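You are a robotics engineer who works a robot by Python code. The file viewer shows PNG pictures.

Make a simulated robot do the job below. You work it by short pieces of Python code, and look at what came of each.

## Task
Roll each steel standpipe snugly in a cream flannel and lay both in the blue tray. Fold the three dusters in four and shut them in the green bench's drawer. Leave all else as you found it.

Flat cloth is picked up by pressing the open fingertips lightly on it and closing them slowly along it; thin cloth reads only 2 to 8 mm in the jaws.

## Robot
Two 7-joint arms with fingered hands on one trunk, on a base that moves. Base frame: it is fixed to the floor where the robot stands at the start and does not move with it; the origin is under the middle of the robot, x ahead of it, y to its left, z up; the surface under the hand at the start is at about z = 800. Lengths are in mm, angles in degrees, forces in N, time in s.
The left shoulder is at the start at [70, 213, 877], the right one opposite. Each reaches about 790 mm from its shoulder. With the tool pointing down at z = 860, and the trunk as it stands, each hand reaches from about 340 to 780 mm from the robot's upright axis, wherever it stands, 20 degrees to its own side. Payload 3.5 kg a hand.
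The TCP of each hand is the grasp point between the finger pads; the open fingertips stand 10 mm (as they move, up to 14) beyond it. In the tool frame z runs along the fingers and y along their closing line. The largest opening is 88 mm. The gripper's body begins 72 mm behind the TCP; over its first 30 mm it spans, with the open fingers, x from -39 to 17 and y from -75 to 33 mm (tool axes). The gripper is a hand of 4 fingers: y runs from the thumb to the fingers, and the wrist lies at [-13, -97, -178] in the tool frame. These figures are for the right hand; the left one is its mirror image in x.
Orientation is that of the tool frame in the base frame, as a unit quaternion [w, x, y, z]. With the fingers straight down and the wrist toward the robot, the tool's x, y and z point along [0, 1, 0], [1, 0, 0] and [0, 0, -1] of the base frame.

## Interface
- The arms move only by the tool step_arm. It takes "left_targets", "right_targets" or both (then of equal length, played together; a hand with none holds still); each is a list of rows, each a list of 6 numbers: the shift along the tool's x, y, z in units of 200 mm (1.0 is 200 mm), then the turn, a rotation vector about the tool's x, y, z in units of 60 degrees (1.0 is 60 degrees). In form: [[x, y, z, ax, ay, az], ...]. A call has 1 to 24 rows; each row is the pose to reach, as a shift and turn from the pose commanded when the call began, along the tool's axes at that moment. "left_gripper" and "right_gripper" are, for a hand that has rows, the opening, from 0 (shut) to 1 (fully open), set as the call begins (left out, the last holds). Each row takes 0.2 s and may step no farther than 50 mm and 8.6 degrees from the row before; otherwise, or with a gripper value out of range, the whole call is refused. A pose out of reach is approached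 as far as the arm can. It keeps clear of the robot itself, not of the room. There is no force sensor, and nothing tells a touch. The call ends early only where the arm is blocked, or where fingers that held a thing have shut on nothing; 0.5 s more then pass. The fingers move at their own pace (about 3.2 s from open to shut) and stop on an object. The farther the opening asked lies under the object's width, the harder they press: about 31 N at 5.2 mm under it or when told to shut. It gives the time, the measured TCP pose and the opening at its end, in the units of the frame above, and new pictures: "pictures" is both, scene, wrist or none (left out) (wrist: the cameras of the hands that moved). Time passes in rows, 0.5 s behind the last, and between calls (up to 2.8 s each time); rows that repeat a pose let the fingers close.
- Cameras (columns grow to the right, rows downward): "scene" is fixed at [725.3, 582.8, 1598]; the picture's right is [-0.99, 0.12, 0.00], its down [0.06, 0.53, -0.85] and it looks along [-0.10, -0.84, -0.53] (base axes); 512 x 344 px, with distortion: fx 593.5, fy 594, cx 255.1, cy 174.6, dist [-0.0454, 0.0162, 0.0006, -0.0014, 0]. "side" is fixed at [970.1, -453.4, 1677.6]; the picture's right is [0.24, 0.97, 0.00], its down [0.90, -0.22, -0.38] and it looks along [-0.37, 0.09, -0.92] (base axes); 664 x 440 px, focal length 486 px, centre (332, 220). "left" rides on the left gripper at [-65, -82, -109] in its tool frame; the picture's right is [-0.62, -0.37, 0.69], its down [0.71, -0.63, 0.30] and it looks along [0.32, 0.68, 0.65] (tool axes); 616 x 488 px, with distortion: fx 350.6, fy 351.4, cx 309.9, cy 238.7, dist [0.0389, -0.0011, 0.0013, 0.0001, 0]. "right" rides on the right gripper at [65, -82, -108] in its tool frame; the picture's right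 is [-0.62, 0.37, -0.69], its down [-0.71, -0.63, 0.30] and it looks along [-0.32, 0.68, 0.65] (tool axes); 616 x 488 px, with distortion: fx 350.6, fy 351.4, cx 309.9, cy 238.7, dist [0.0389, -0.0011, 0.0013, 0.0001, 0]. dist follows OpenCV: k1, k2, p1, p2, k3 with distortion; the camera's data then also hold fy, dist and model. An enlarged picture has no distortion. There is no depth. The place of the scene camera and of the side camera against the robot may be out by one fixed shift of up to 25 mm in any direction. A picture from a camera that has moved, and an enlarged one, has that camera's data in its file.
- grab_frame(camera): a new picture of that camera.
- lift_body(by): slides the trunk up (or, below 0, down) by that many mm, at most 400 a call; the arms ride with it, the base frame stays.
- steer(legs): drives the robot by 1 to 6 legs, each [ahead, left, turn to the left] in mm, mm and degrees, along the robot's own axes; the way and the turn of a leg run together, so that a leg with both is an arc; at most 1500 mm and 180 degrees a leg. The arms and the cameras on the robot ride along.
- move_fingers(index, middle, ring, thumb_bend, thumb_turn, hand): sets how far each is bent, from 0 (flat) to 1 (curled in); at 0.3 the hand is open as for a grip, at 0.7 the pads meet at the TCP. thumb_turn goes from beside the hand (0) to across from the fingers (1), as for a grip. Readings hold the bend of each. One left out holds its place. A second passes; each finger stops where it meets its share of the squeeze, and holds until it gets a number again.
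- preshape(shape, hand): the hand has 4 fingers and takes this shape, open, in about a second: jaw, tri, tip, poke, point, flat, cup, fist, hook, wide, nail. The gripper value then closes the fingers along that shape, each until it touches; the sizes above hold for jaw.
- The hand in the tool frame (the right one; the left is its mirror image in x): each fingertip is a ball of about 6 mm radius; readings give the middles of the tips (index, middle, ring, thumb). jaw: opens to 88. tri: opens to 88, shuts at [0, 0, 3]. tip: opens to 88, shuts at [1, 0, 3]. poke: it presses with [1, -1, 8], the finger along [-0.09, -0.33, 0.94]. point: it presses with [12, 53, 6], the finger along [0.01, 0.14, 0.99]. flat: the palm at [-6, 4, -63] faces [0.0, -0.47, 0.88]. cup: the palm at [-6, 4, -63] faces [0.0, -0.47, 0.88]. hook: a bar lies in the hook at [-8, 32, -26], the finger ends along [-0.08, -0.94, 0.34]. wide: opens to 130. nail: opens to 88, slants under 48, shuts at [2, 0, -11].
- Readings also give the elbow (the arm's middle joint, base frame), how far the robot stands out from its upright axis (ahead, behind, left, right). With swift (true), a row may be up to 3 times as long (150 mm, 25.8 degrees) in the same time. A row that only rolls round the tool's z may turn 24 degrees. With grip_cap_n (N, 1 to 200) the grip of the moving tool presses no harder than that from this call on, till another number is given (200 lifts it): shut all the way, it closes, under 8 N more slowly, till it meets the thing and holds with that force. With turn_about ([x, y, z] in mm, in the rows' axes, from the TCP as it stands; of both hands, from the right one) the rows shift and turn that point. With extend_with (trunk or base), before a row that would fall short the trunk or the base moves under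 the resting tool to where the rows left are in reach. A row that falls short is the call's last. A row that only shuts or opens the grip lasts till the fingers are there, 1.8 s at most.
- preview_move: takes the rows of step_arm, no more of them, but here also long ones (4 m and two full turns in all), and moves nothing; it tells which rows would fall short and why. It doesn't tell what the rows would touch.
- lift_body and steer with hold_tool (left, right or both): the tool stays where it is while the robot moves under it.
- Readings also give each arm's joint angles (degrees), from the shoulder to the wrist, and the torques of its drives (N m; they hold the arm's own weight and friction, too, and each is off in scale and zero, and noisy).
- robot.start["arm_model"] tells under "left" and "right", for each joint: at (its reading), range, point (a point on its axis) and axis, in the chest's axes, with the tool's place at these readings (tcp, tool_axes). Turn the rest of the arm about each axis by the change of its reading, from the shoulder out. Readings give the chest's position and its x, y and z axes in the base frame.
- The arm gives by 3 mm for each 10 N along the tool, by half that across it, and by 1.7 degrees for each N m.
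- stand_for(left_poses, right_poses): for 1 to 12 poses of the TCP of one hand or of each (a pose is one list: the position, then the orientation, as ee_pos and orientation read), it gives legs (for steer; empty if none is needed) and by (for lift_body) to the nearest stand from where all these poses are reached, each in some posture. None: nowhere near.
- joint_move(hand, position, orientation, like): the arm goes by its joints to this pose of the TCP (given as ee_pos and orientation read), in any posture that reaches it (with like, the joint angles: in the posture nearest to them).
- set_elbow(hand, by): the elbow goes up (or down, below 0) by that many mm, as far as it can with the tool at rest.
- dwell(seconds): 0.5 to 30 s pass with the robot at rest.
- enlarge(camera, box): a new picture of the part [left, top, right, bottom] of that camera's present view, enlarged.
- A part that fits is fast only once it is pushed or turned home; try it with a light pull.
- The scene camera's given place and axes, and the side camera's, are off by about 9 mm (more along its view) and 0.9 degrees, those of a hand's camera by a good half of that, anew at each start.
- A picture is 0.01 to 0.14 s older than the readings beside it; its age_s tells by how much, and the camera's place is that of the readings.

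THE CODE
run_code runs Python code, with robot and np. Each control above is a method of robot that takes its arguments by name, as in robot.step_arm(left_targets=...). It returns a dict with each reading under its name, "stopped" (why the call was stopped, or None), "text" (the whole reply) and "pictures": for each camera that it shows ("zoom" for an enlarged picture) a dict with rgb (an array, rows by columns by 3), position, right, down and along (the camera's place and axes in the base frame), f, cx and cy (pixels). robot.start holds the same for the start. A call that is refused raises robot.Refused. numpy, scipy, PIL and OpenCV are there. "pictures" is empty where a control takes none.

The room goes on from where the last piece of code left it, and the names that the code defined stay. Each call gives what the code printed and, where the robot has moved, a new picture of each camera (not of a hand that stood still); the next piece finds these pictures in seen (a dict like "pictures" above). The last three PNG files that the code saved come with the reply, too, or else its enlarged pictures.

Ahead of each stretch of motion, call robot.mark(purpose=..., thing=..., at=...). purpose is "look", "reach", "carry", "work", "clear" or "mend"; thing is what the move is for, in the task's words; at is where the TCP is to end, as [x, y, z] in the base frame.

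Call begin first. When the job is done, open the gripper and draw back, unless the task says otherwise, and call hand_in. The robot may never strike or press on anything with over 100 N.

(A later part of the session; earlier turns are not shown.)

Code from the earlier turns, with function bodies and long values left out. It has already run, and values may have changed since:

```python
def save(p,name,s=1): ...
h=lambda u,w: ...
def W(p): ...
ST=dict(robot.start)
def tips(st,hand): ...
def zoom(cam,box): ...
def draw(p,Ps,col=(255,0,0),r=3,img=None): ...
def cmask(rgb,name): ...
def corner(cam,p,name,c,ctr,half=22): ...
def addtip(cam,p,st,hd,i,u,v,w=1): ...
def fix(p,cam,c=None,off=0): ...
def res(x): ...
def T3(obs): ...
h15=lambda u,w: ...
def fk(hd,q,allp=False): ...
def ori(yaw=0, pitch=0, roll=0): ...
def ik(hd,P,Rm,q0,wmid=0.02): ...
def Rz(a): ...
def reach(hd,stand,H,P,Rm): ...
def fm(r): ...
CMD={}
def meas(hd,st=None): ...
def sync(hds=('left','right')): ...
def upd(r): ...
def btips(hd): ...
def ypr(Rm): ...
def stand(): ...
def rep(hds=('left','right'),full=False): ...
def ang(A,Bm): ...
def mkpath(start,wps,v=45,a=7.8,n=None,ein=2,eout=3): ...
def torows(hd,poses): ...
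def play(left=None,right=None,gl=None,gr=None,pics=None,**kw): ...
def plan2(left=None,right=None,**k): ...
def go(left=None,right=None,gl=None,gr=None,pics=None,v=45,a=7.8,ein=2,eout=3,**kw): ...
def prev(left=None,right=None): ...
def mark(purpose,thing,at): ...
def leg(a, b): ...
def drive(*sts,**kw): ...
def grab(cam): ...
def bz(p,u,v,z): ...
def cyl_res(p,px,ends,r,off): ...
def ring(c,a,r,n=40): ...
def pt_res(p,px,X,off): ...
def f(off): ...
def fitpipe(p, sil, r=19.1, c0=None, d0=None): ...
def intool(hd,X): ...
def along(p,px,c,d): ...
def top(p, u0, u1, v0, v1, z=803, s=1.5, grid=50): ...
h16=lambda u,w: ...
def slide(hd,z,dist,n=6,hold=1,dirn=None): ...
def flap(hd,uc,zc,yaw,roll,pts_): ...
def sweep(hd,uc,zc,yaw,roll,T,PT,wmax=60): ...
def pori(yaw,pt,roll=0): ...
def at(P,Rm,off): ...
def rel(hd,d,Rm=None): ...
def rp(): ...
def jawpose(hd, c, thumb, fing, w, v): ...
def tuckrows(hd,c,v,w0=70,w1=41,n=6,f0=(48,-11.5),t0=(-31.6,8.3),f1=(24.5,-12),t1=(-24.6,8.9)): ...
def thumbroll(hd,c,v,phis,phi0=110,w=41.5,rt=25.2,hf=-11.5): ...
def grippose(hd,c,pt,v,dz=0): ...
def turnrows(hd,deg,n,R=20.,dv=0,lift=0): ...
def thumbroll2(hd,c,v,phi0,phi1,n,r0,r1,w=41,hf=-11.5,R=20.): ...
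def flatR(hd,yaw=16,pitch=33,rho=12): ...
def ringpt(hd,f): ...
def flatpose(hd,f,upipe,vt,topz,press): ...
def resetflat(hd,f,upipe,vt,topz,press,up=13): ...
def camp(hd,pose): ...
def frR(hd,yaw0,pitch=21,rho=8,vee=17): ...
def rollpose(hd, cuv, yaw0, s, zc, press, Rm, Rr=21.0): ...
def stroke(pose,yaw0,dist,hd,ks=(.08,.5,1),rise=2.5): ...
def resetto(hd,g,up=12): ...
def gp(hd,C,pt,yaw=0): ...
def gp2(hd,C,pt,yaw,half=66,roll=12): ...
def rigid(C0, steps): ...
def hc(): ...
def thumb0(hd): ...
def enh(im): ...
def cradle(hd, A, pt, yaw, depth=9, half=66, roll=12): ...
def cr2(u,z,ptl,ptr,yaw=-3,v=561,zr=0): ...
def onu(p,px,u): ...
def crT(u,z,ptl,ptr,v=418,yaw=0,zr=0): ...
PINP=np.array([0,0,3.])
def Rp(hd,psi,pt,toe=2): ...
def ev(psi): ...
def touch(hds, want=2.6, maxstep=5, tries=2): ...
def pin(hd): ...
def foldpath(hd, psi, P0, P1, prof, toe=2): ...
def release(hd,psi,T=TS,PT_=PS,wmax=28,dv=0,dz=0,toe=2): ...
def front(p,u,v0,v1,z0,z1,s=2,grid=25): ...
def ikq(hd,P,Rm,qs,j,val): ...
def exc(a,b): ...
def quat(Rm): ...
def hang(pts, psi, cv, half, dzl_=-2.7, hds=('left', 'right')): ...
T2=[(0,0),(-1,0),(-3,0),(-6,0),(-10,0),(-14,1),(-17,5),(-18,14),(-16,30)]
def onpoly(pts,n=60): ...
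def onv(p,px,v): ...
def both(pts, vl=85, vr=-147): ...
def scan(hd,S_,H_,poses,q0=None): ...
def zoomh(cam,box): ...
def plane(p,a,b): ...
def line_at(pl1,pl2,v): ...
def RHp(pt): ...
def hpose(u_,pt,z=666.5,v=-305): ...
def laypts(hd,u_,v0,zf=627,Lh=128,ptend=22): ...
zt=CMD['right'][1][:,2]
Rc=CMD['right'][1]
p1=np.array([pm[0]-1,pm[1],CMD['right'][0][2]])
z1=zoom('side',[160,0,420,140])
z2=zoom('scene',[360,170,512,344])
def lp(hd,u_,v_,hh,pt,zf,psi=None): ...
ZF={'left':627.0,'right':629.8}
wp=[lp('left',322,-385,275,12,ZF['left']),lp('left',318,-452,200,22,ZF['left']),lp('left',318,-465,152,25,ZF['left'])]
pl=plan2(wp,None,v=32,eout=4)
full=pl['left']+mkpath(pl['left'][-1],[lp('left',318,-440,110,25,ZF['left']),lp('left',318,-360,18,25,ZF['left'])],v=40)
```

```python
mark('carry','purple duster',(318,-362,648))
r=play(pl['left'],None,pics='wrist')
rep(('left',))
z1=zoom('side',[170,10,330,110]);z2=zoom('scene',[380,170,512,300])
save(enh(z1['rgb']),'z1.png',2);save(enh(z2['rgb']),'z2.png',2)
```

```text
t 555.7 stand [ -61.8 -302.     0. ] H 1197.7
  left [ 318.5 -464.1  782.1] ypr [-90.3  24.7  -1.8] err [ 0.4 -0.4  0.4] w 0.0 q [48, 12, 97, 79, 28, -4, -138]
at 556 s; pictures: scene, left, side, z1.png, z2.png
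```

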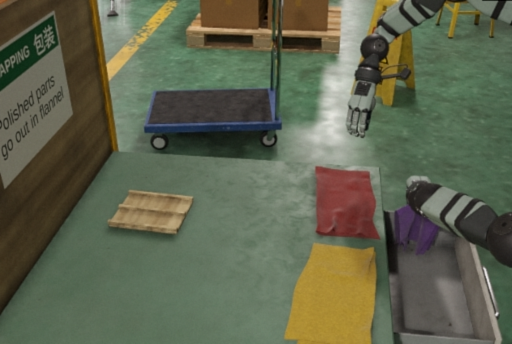

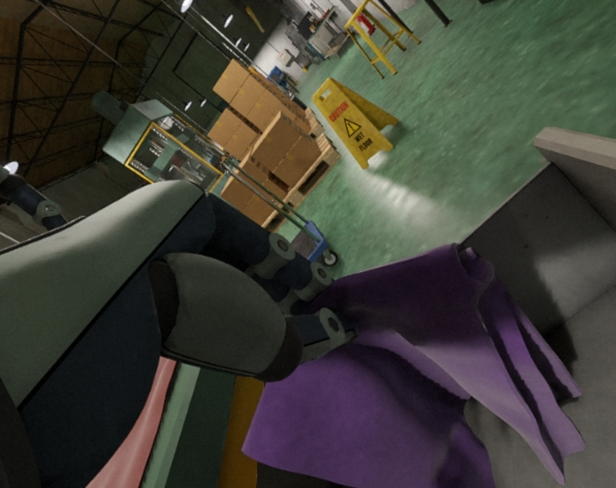

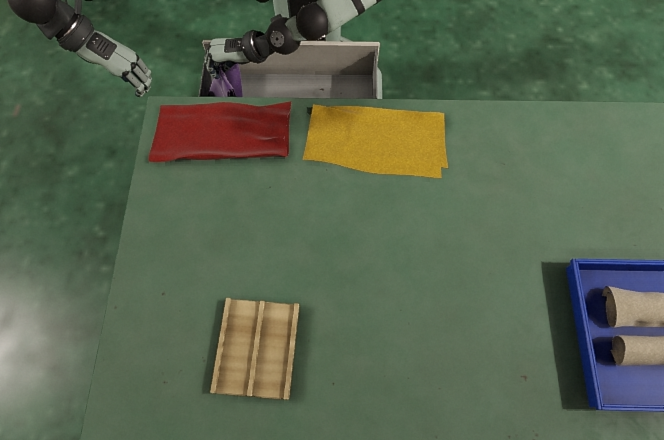

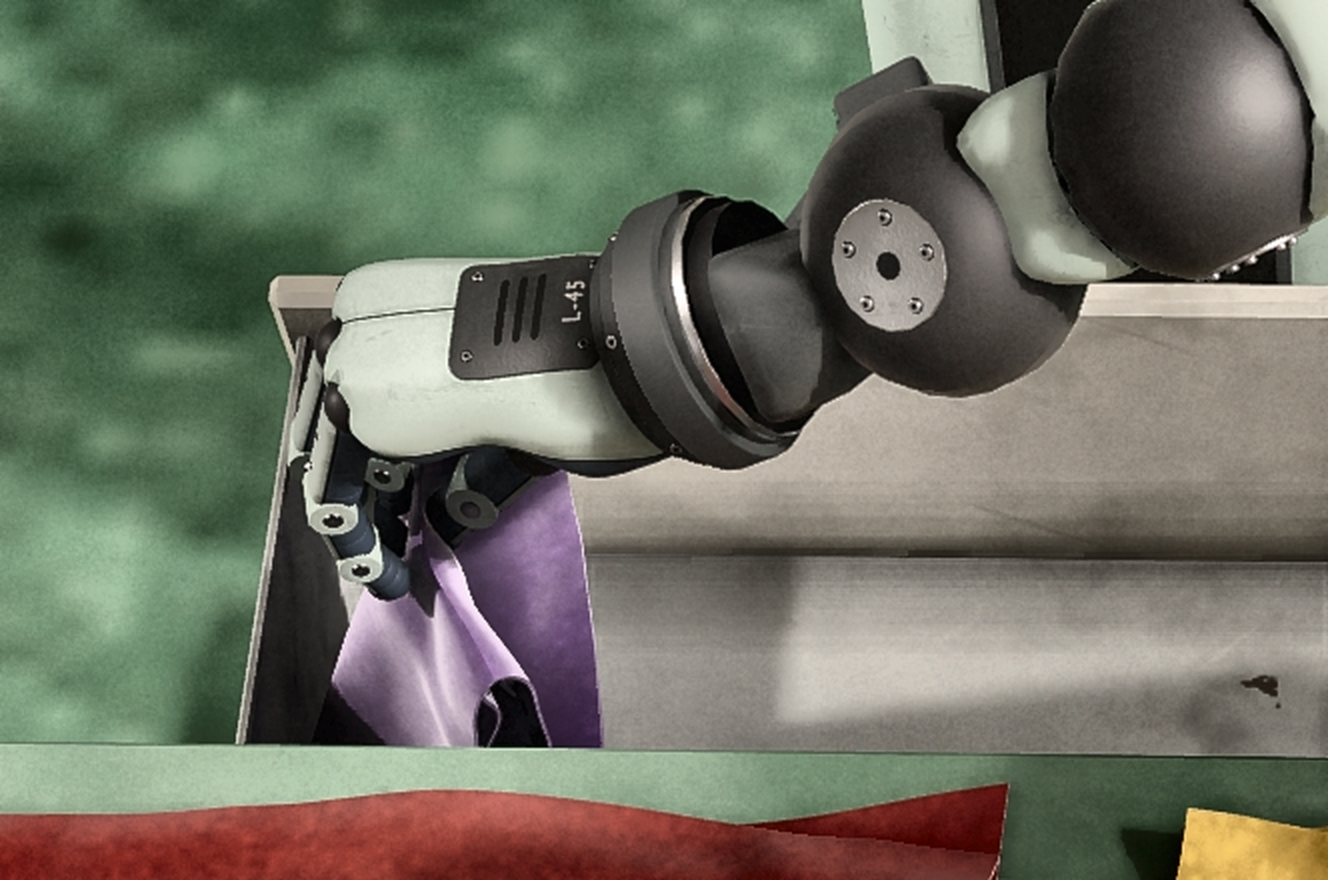

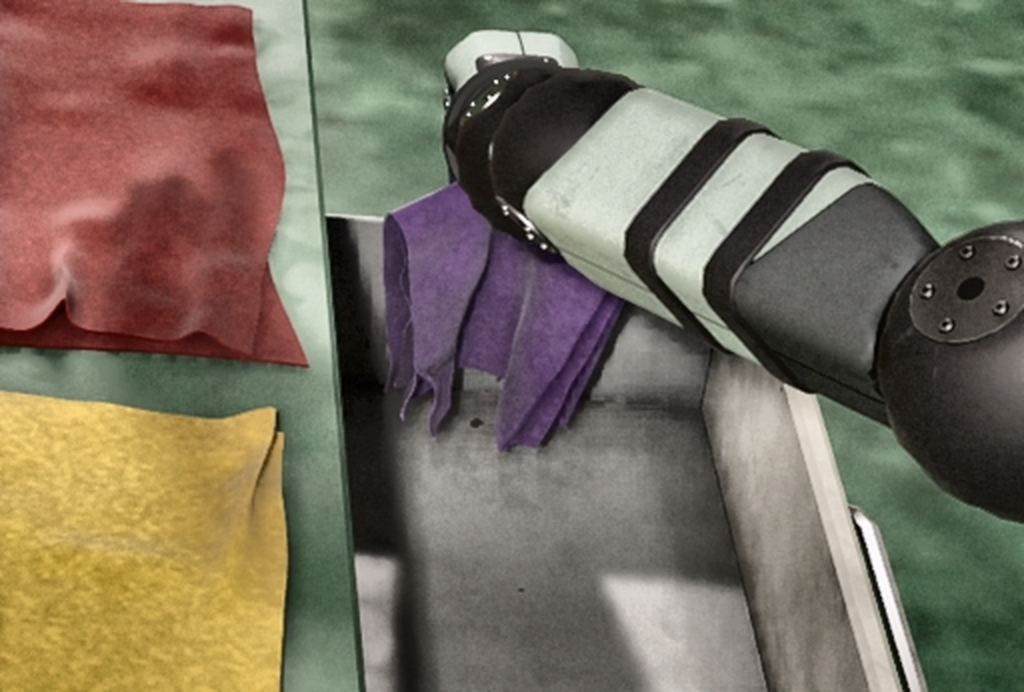

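```python
zf=ZF['left']
wp=[lp('left',318,-466,134,24,zf),lp('left',318,-446,117,23,zf),lp('left',318,-416,92,22,zf),lp('left',318,-388,58,22,zf),lp('left',318,-364,30,22,zf),lp('left',318,-347,19,22,zf)]
mark('carry','purple duster',wp[-1][0])
r=go(left=wp,v=18,ein=1,eout=2,pics='wrist')
rep(('left',),True)
z1=zoom('side',[170,10,330,110]);z2=zoom('scene',[380,190,512,320])
save(enh(z1['rgb']),'z1.png',2);save(enh(z2['rgb']),'z2.png',2)
save(enh(grab('right')['rgb']),'w.png',1.5)
```

```text
t 558.8 stand [ -61.8 -302.     0. ] H 1197.8
  left [ 318.1 -345.6  649.8] ypr [-90.1  21.9  -2.2] err [0.  0.3 1. ] w 0.0 q [42, 18, 88, 58, 21, -25, -150]
    tips [[-5.2, 1.4, 3.0], [9.5, 1.7, 2.4], [23.6, -1.1, 1.1], [0.5, -12.9, 3.2]] z [647.7 647.9 647.5 642. ] bend [0.71, 0.71, 0.72, 0.66, 1.0] tq [10.49, -1.49, 3.99, 2.48, -0.75, -0.84, 0.01]
at 559 s; pictures: scene, left, side, z1.png, z2.png, w.png
```

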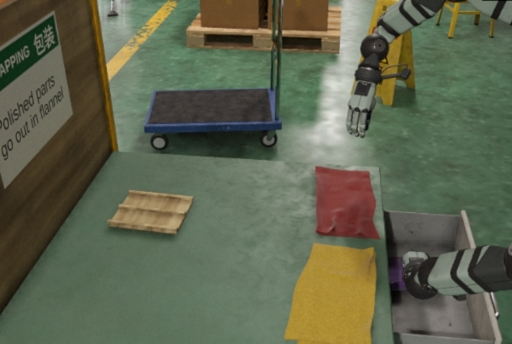

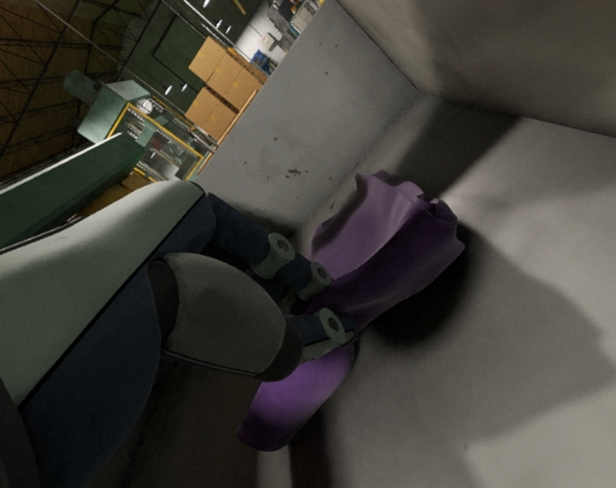

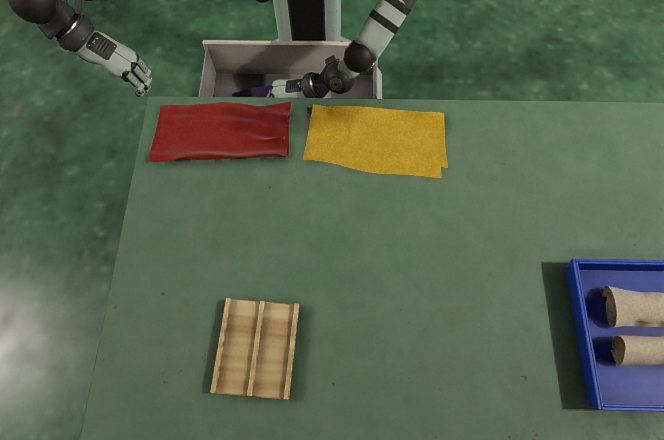

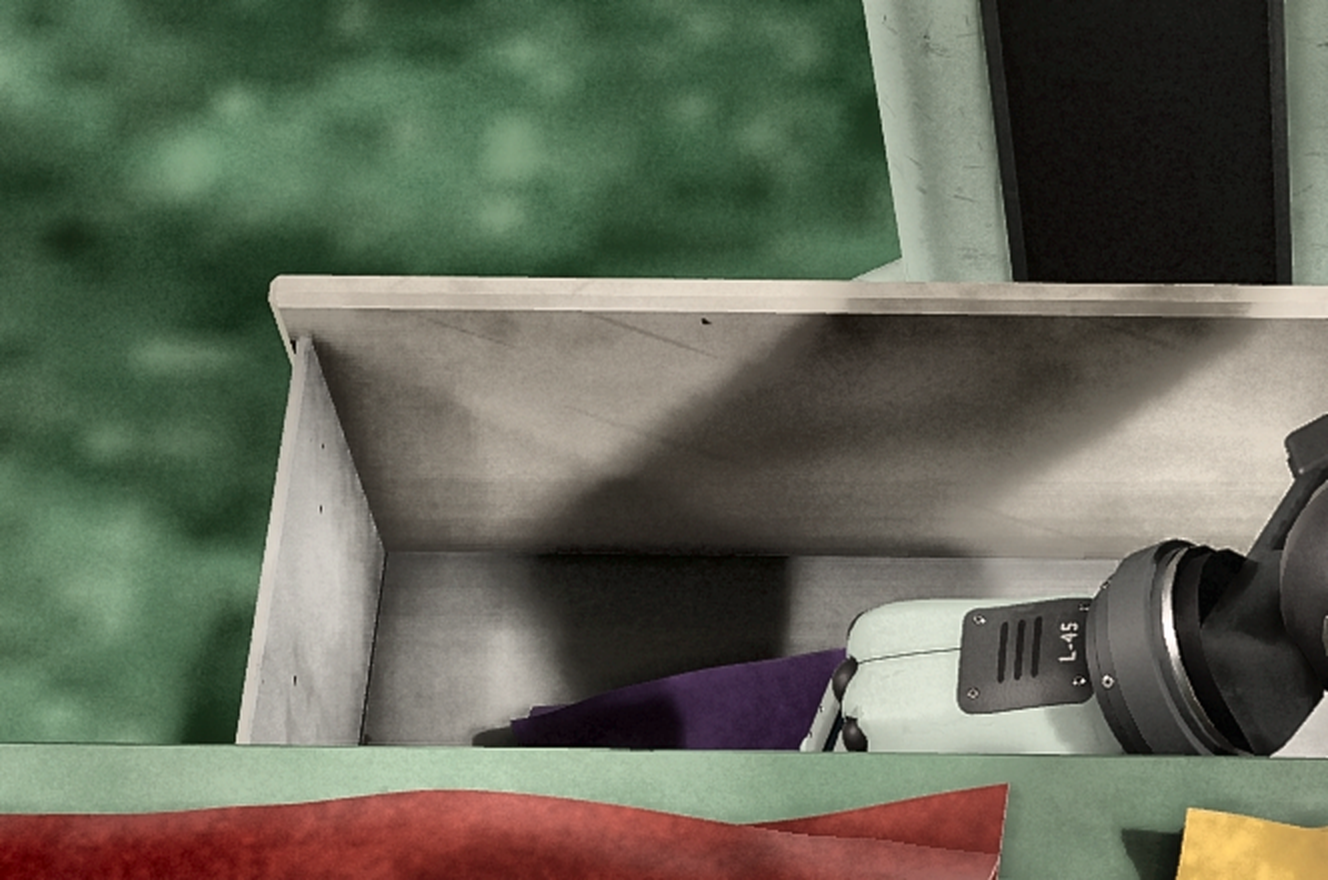

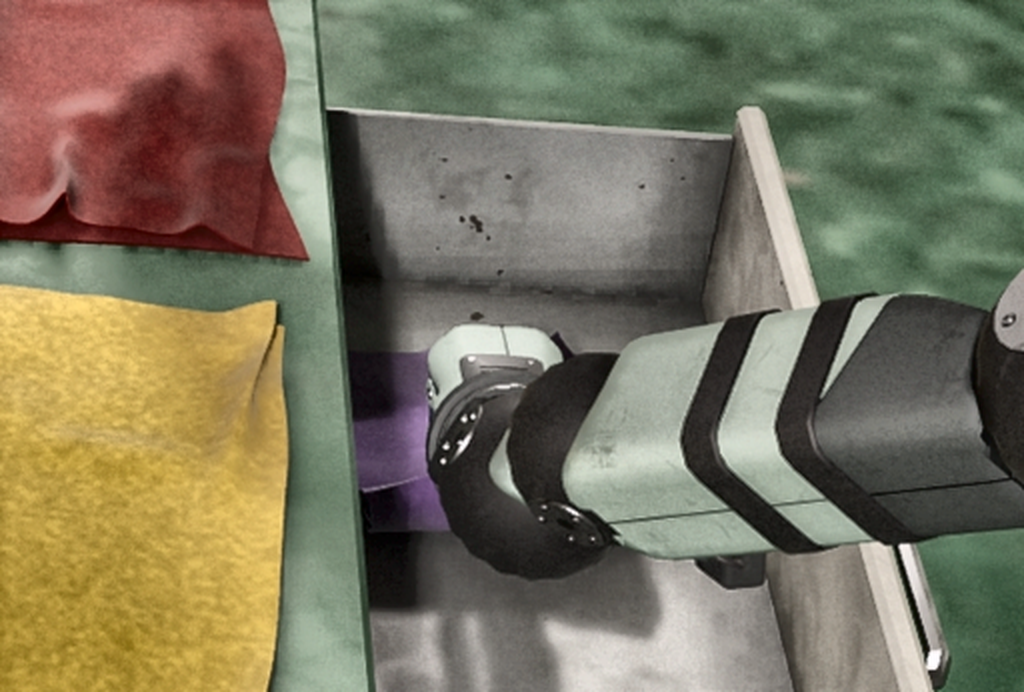

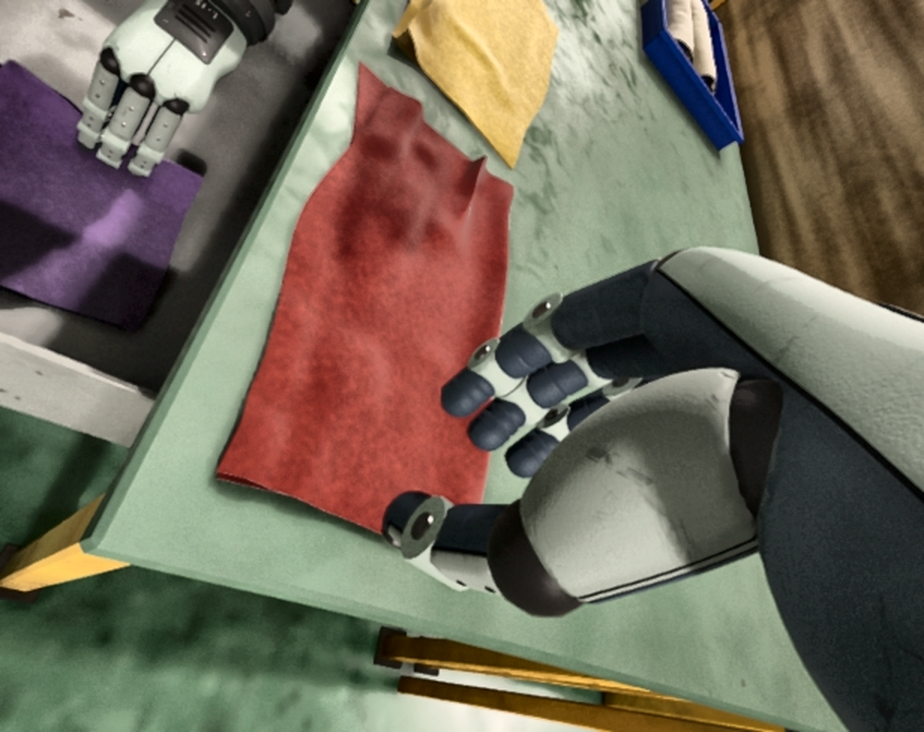

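```python
Ll=release('left',-90,T2,[21,19,16,13,11,10,9,8,6],wmax=26,toe=0,dz=-2.5)
R0_=Rp('left',-90,0,0)
L2=mkpath(Ll[-1],[((318,-350,682),Rp('left',-90,2,0)),((318,-405,672),R0_)],v=25,ein=0,eout=2)
print([np.round(p).astype(int).tolist() for p,_ in Ll+L2])
mark('clear','purple duster',L2[-1][0])
r=play(Ll+L2,None,gl=26,pics='wrist')
rep(('left',),True)
z2=zoom('scene',[380,190,512,320]);save(enh(z2['rgb']),'z2.png',2)
pr2=grab('right');zr=zoomh('right',[0,0,200,240]);save(enh(zr['rgb']),'w.png',2)
```

```text
[[318, -343, 648], [318, -340, 647], [318, -335, 646], [318, -329, 645], [318, -323, 645], [318, -319, 646], [318, -316, 651], [318, -315, 660], [318, -317, 677], [318, -339, 681], [318, -362, 682], [318, -384, 679], [318, -398, 675], [318, -405, 672]]
t 562.1 stand [ -61.8 -302.     0. ] H 1196.3
  left [ 318.5 -405.6  672.5] ypr [-90.1   0.1  -2.2] err [ 0.5 -0.6  0.5] w 26.8 q [50, 5, 87, 63, 36, 4, -137]
    tips [[-4.1, 18.5, 3.5], [8.5, 18.9, 2.3], [22.8, 18.8, 0.1], [0.1, -19.3, 1.9]] z [669.2 669.9 671.5 670.6] bend [0.58, 0.58, 0.58, 0.57, 1.0] tq [12.24, -4.92, 5.03, 2.88, -0.56, -0.6, 0.09]
at 562 s; pictures: scene, left, side, z2.png, w.png
```

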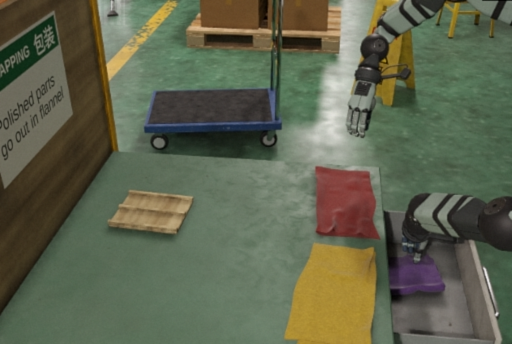

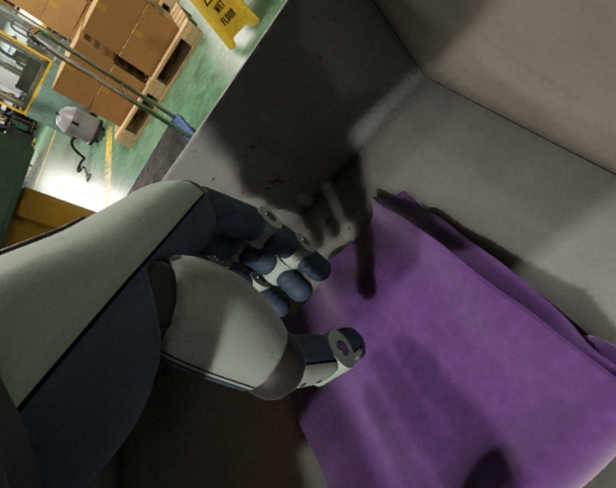

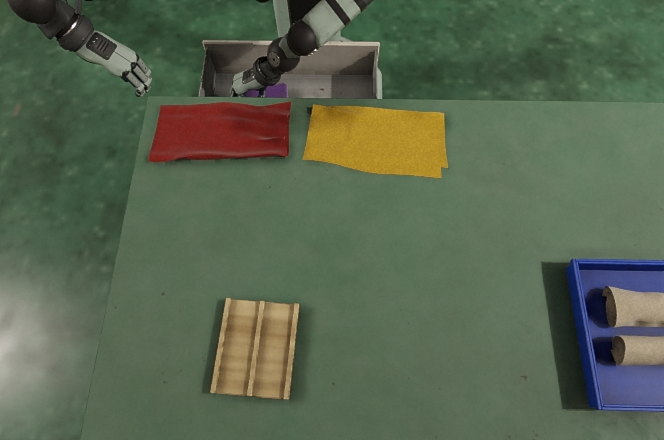

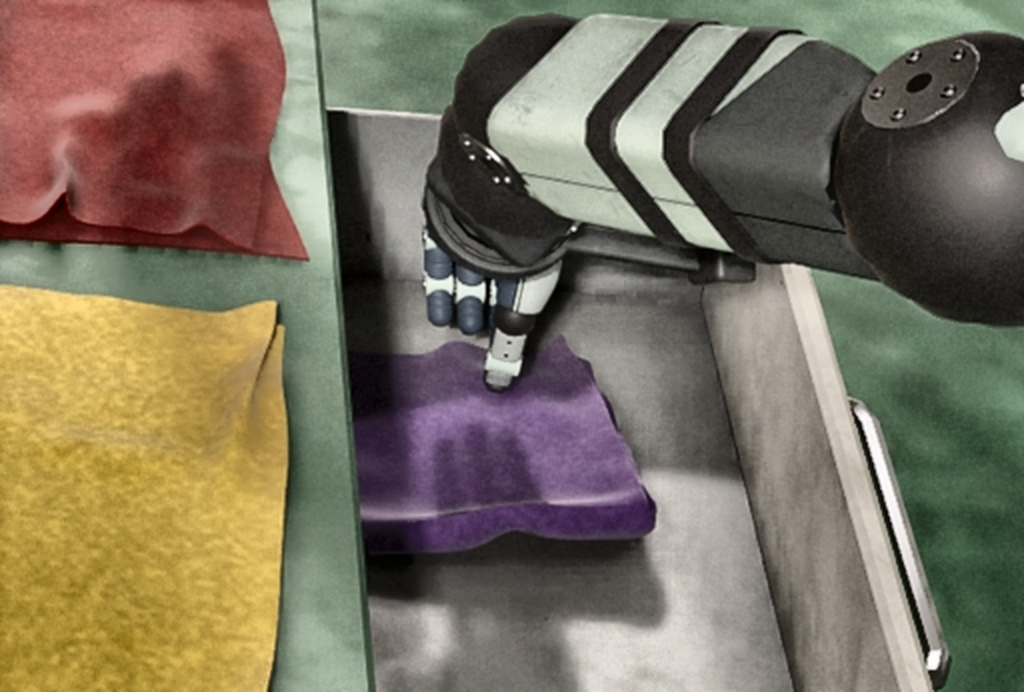

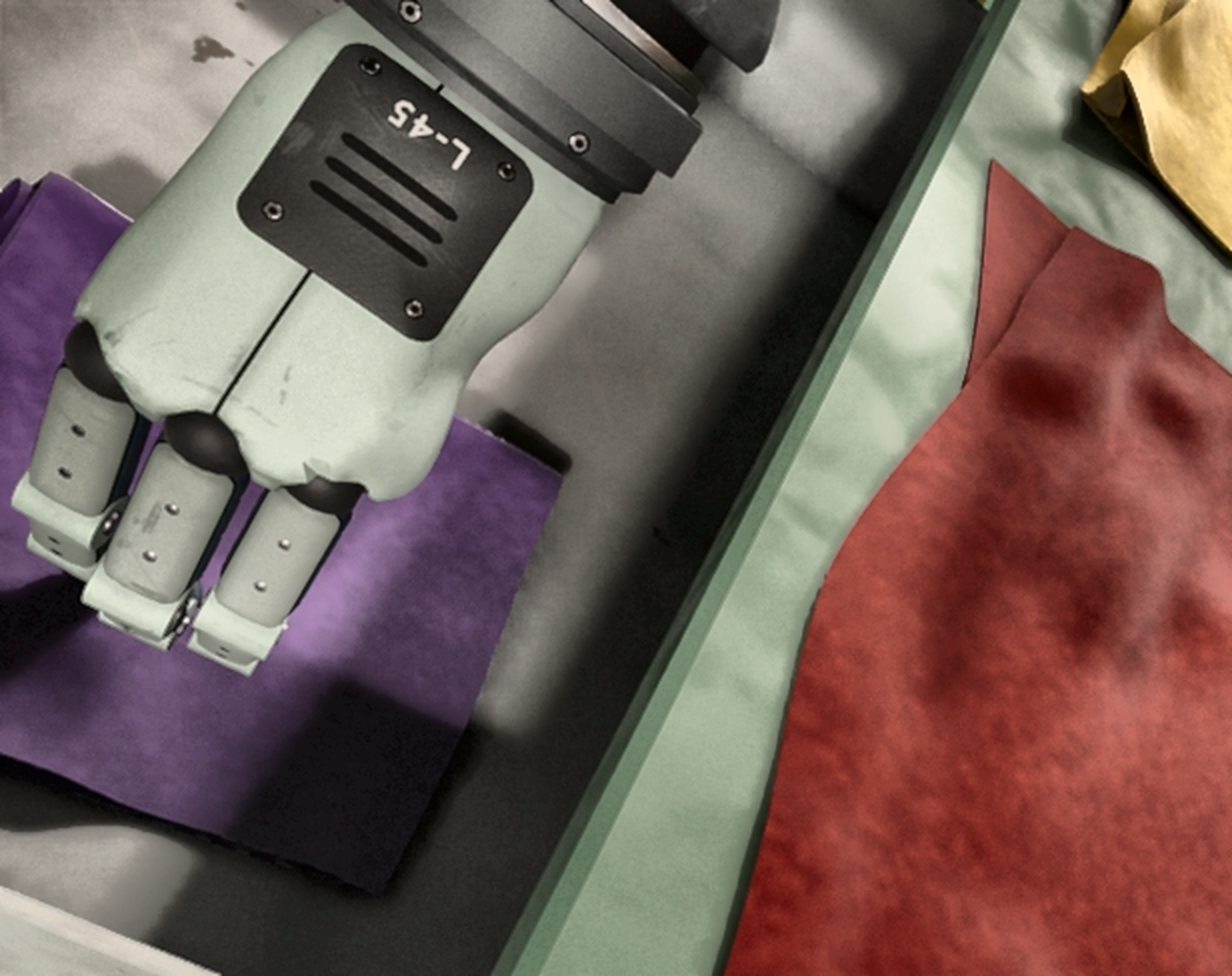

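```python
print([bz(z2,*h(*p),637) for p in [(562,338),(360,354),(655,520)]],[bz(z2,*h(*p),632) for p in [(650,538),(370,555),(700,301),(380,283)]])
print([bz(zr,*h(*p),634) for p in [(385,892),(563,478),(52,172),(5,755)]])
mark('work','purple duster',(318,-448,639))
r=go(left=[((318,-405,639),R0_)],v=16,eout=3)
rep(('left',),True)
```

```text
[array([ 282.1, -462.4,  637. ]), array([ 378.4, -436.8,  637. ]), array([ 254.5, -339.3,  637. ])] [array([ 256.6, -332.8,  632. ]), array([ 380.2, -304.5,  632. ]), array([ 210.9, -506.9,  632. ]), array([ 365. , -499.3,  632. ])]
[array([ 393.3, -449. ,  634. ]), array([ 378.9, -303.2,  634. ]), array([ 249.8, -308. ,  634. ]), array([ 316.6, -456.9,  634. ])]
t 563.6 stand [ -61.8 -302.     0. ] H 1196.3
  left [ 318.9 -405.1  639. ] ypr [-90.1   0.1  -2.2] err [ 0.9 -0.1  0. ] w 26.8 q [48, 1, 84, 52, 33, -1, -140]
    tips [[-4.1, 18.5, 3.5], [8.5, 18.9, 2.3], [22.8, 18.8, 0.1], [0.1, -19.3, 1.9]] z [635.7 636.4 638.  637.1] bend [0.58, 0.58, 0.58, 0.57, 1.0] tq [11.89, -5.55, 4.23, 2.54, -0.57, -0.6, -0.01]
at 564 s; pictures: scene, left, side
```

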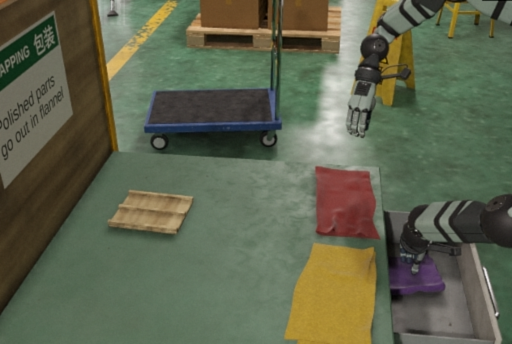

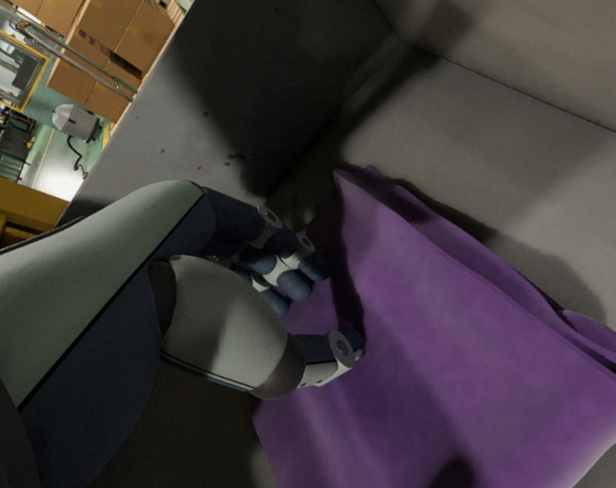

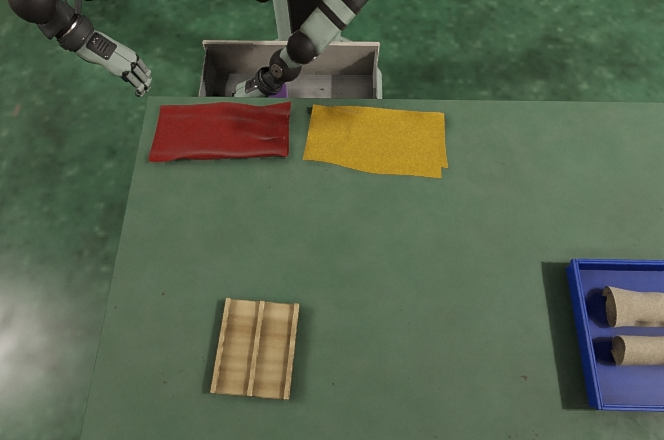

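```python
for k in range(3):
    play(left=[rel('left',[0,0,-3.0 if k==0 else -2.0])])
    e=(meas('left')[0]-CMD['left'][0])[2];print(meas('left')[0],e)
    if e>1.3: break
p=CMD['left'][0].copy()
rows=[(p+[0,-d,0],R0_) for d in (5,14,25,36,43,46)]
up=mkpath(rows[-1],[(p+[0,-44,25],R0_),(p+[0,-20,110],R0_)],v=30,ein=1,eout=1)
r=play(rows+up,None,pics='wrist')
rep(('left',))
z2=zoom('scene',[380,190,512,320]);save(enh(z2['rgb']),'z2.png',2)
zr=zoomh('right',[0,0,200,260]);save(enh(zr['rgb']),'w.png',2)
```

```text
[ 318.9 -404.9  636.1] 0.10000000000002274
[ 318.5 -405.3  634.6] 0.6000000000000227
[ 318.5 -405.6  633.9] 1.8999999999999773
t 568.0 stand [ -61.8 -302.     0. ] H 1197.9
  left [ 318.6 -424.9  742.4] ypr [-90.    0.2  -2.1] err [0.6 0.1 0.4] w 27.7 q [55, 6, 92, 75, 45, 11, -128]
at 568 s; pictures: scene, left, side, z2.png, w.png
```

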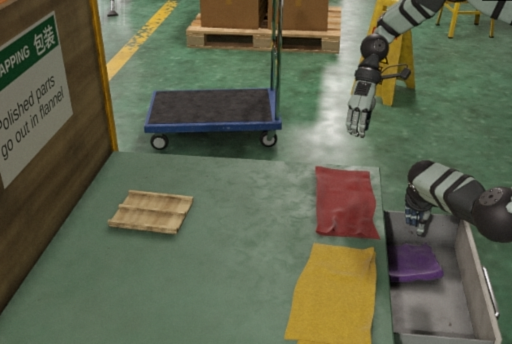

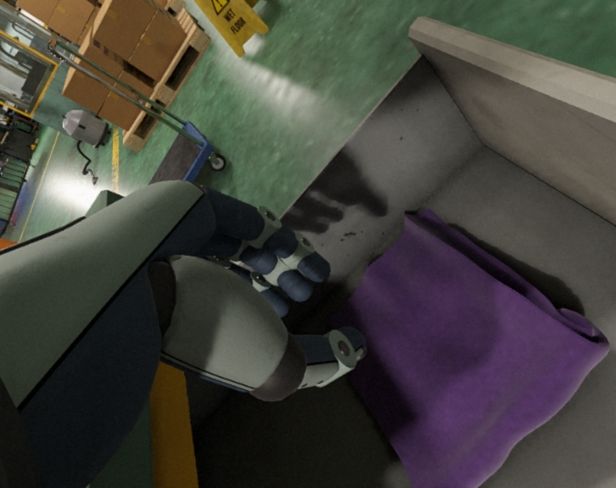

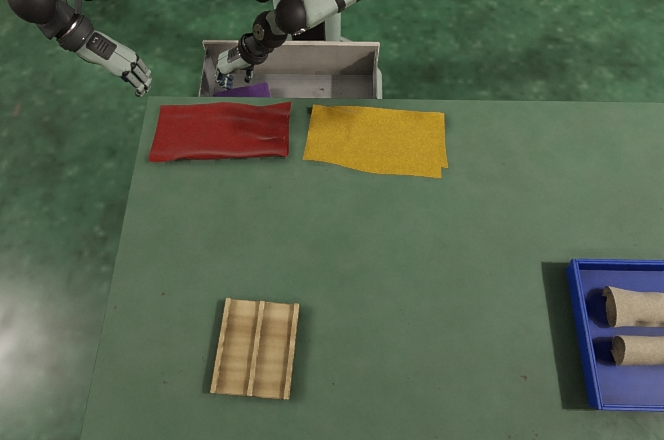

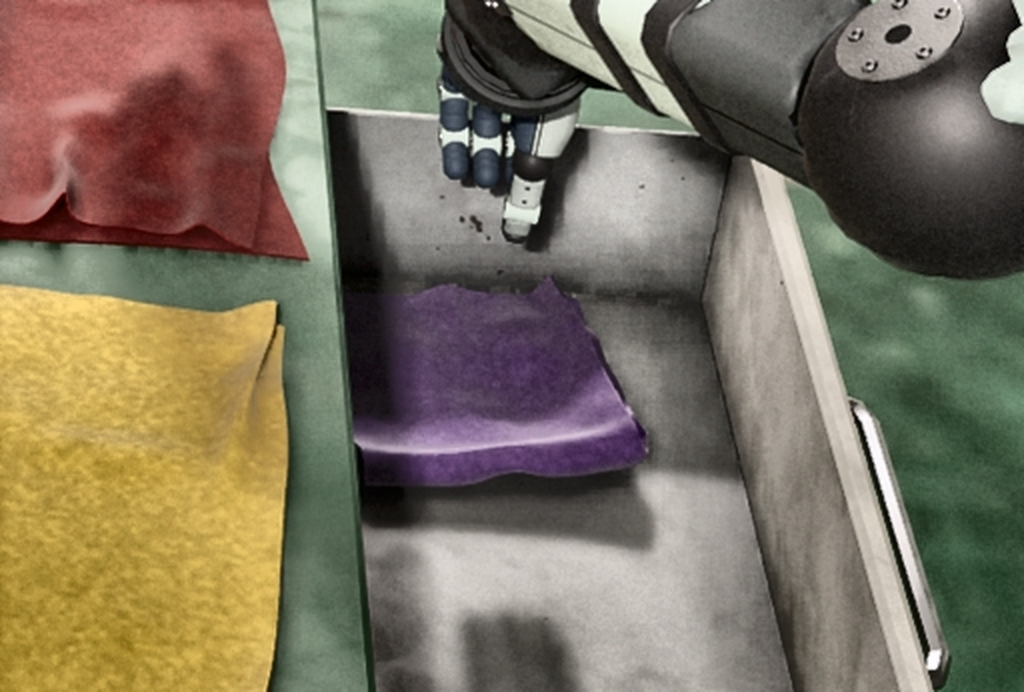

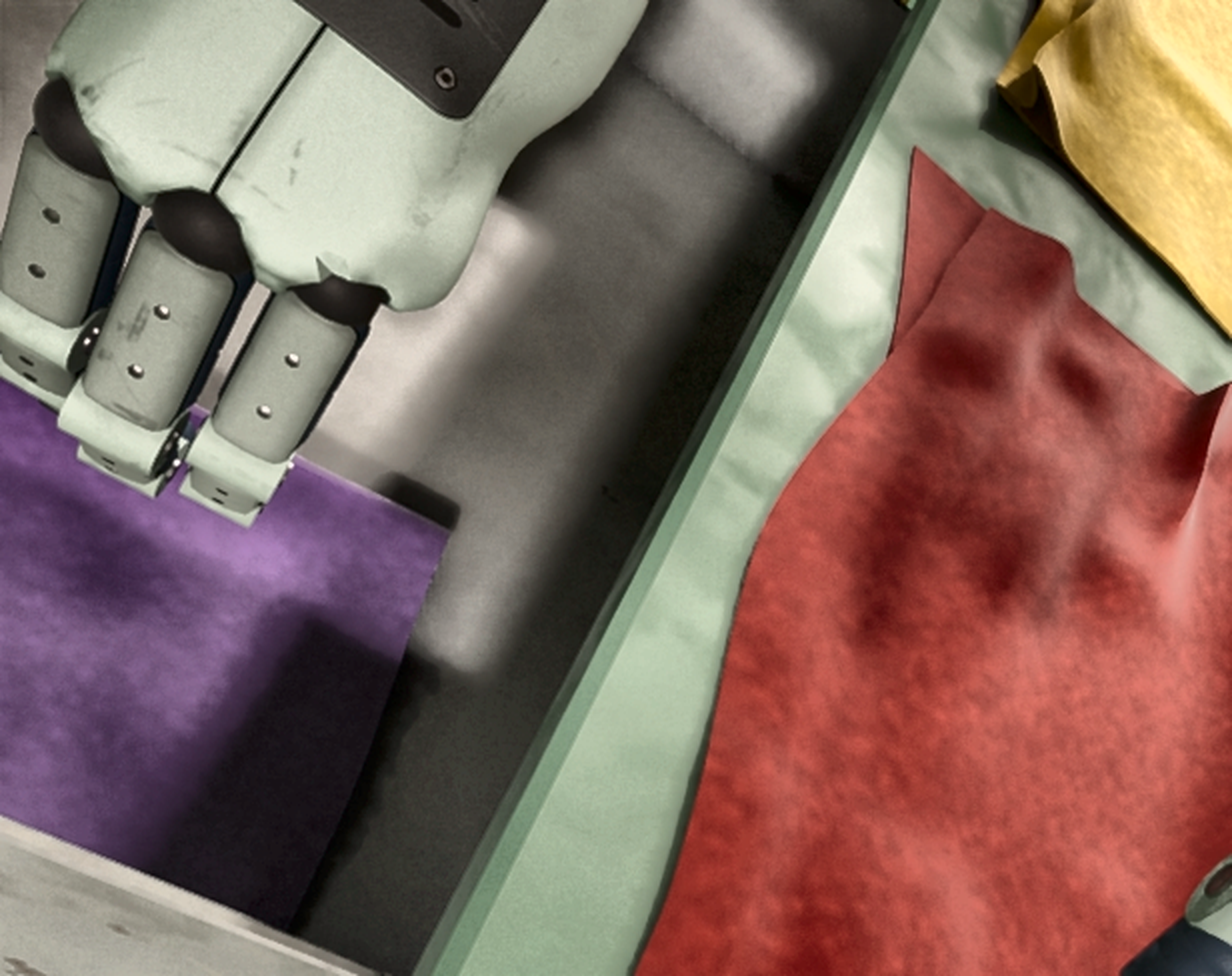

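```python
ZF={'left':623.2,'right':626.0}
za=zoom('side',[135,80,305,180]);zb=zoom('side',[290,85,460,195])
save(top(za,400,600,-600,-270,805,3.5,25),'ta.png');save(top(zb,400,620,-280,50,805,3.5,25),'tb.png')
```

```text
at 568 s; pictures: ta.png, tb.png
```

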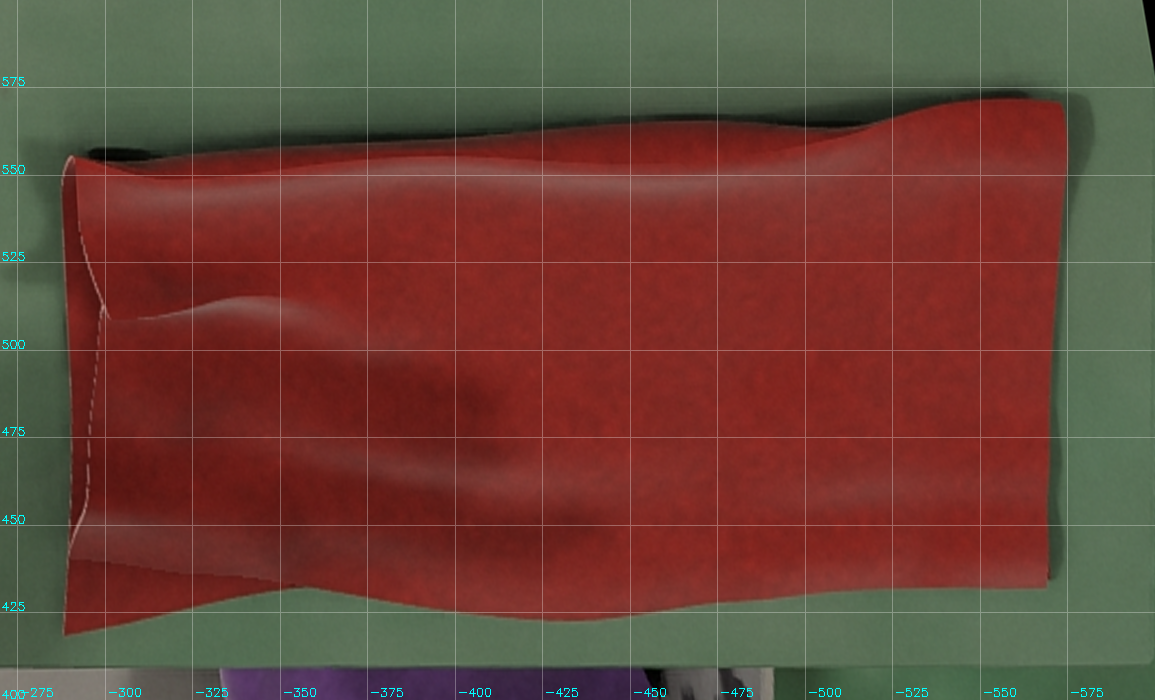

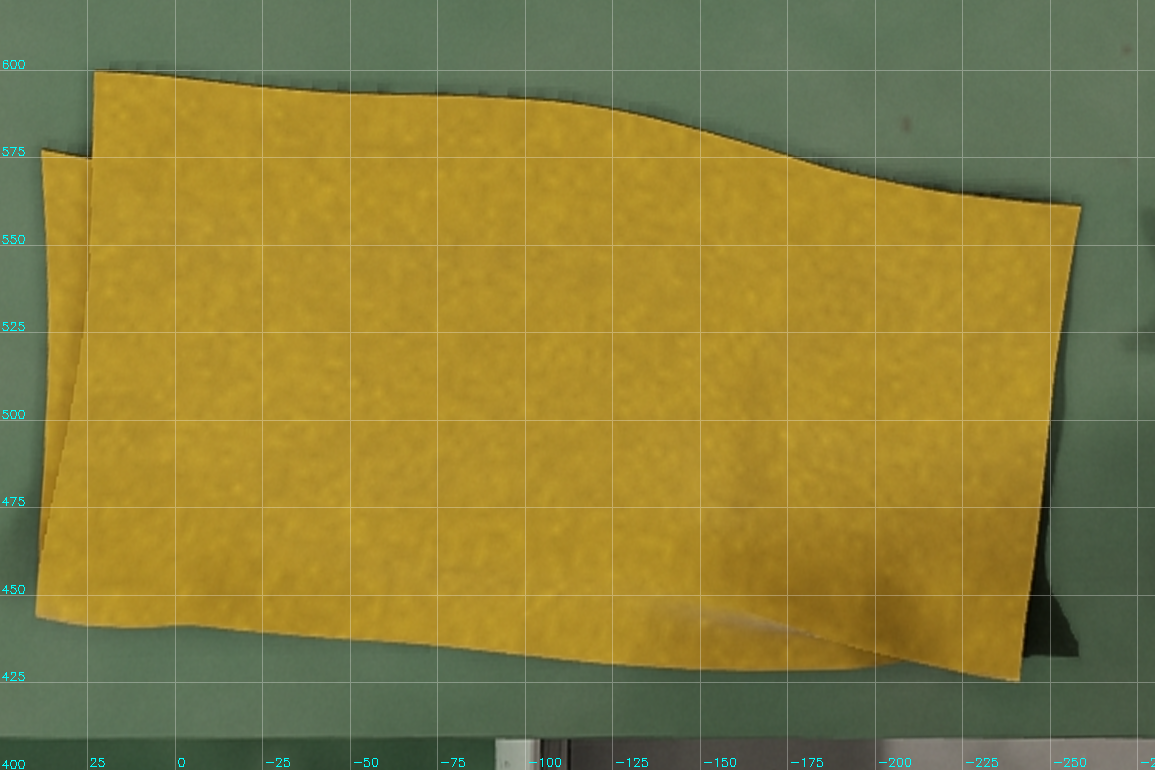

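```python
RRd=Rp('right',92,0,0);RLy=Rp('left',-94.5,0,0)
L=[((322,-350,850),R0_),((410,-205,895),RLy),((505,-111,890),RLy)]
R=[((495,-432,880),RRd)]
pl=plan2(L,R,v=40,ein=1)
print(scan('right',stand(),1197,[((495,-432,809),RRd),((495,-432,985),RRd)],ST['right_joint angles']),scan('left',stand(),1197,[((505,-111,806),RLy),((505,-111,985),RLy)],ST['left_joint angles']))
mark('reach','red duster',(495,-432,880))
r=play(pl['left'],pl['right'],gl=44,gr=44,pics='wrist')
rep()
za=zoom('side',[135,60,305,180]);z2=zoom('scene',[290,130,430,260])
im=draw(za,tips(ST,'right'),img=enh(za['rgb']),r=12);save(im,'z1.png',2)
im=draw(z2,tips(ST,'right'),img=enh(z2['rgb']),r=8);save(im,'z2.png',2)
```

```text
[([89, 11, 12, 47, -36, -46, -76], 0.0, 34), ([117, 14, 11, 68, -34, -52, -71], 0.0, 37)] [([84, 20, 39, 41, 8, -60, -118], 0.0, 39), ([114, 25, 30, 64, 4, -64, -104], 0.0, 48)]
t 571.9 stand [ -61.8 -302.     0. ] H 1197.2
  left [ 505.6 -111.4  890.1] ypr [-94.5   0.1  -2.2] err [ 0.6 -0.4  0.1] w 43.9 q [90, 24, 68, 44, 60, -51, -154]
  right [ 494.8 -433.3  880.5] ypr [91.9 -0.3  2. ] err [-0.2 -1.3  0.5] w 43.3 q [100, 2, -17, 52, -68, -31, -51]
at 572 s; pictures: scene, right, left, side, z1.png, z2.png
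```

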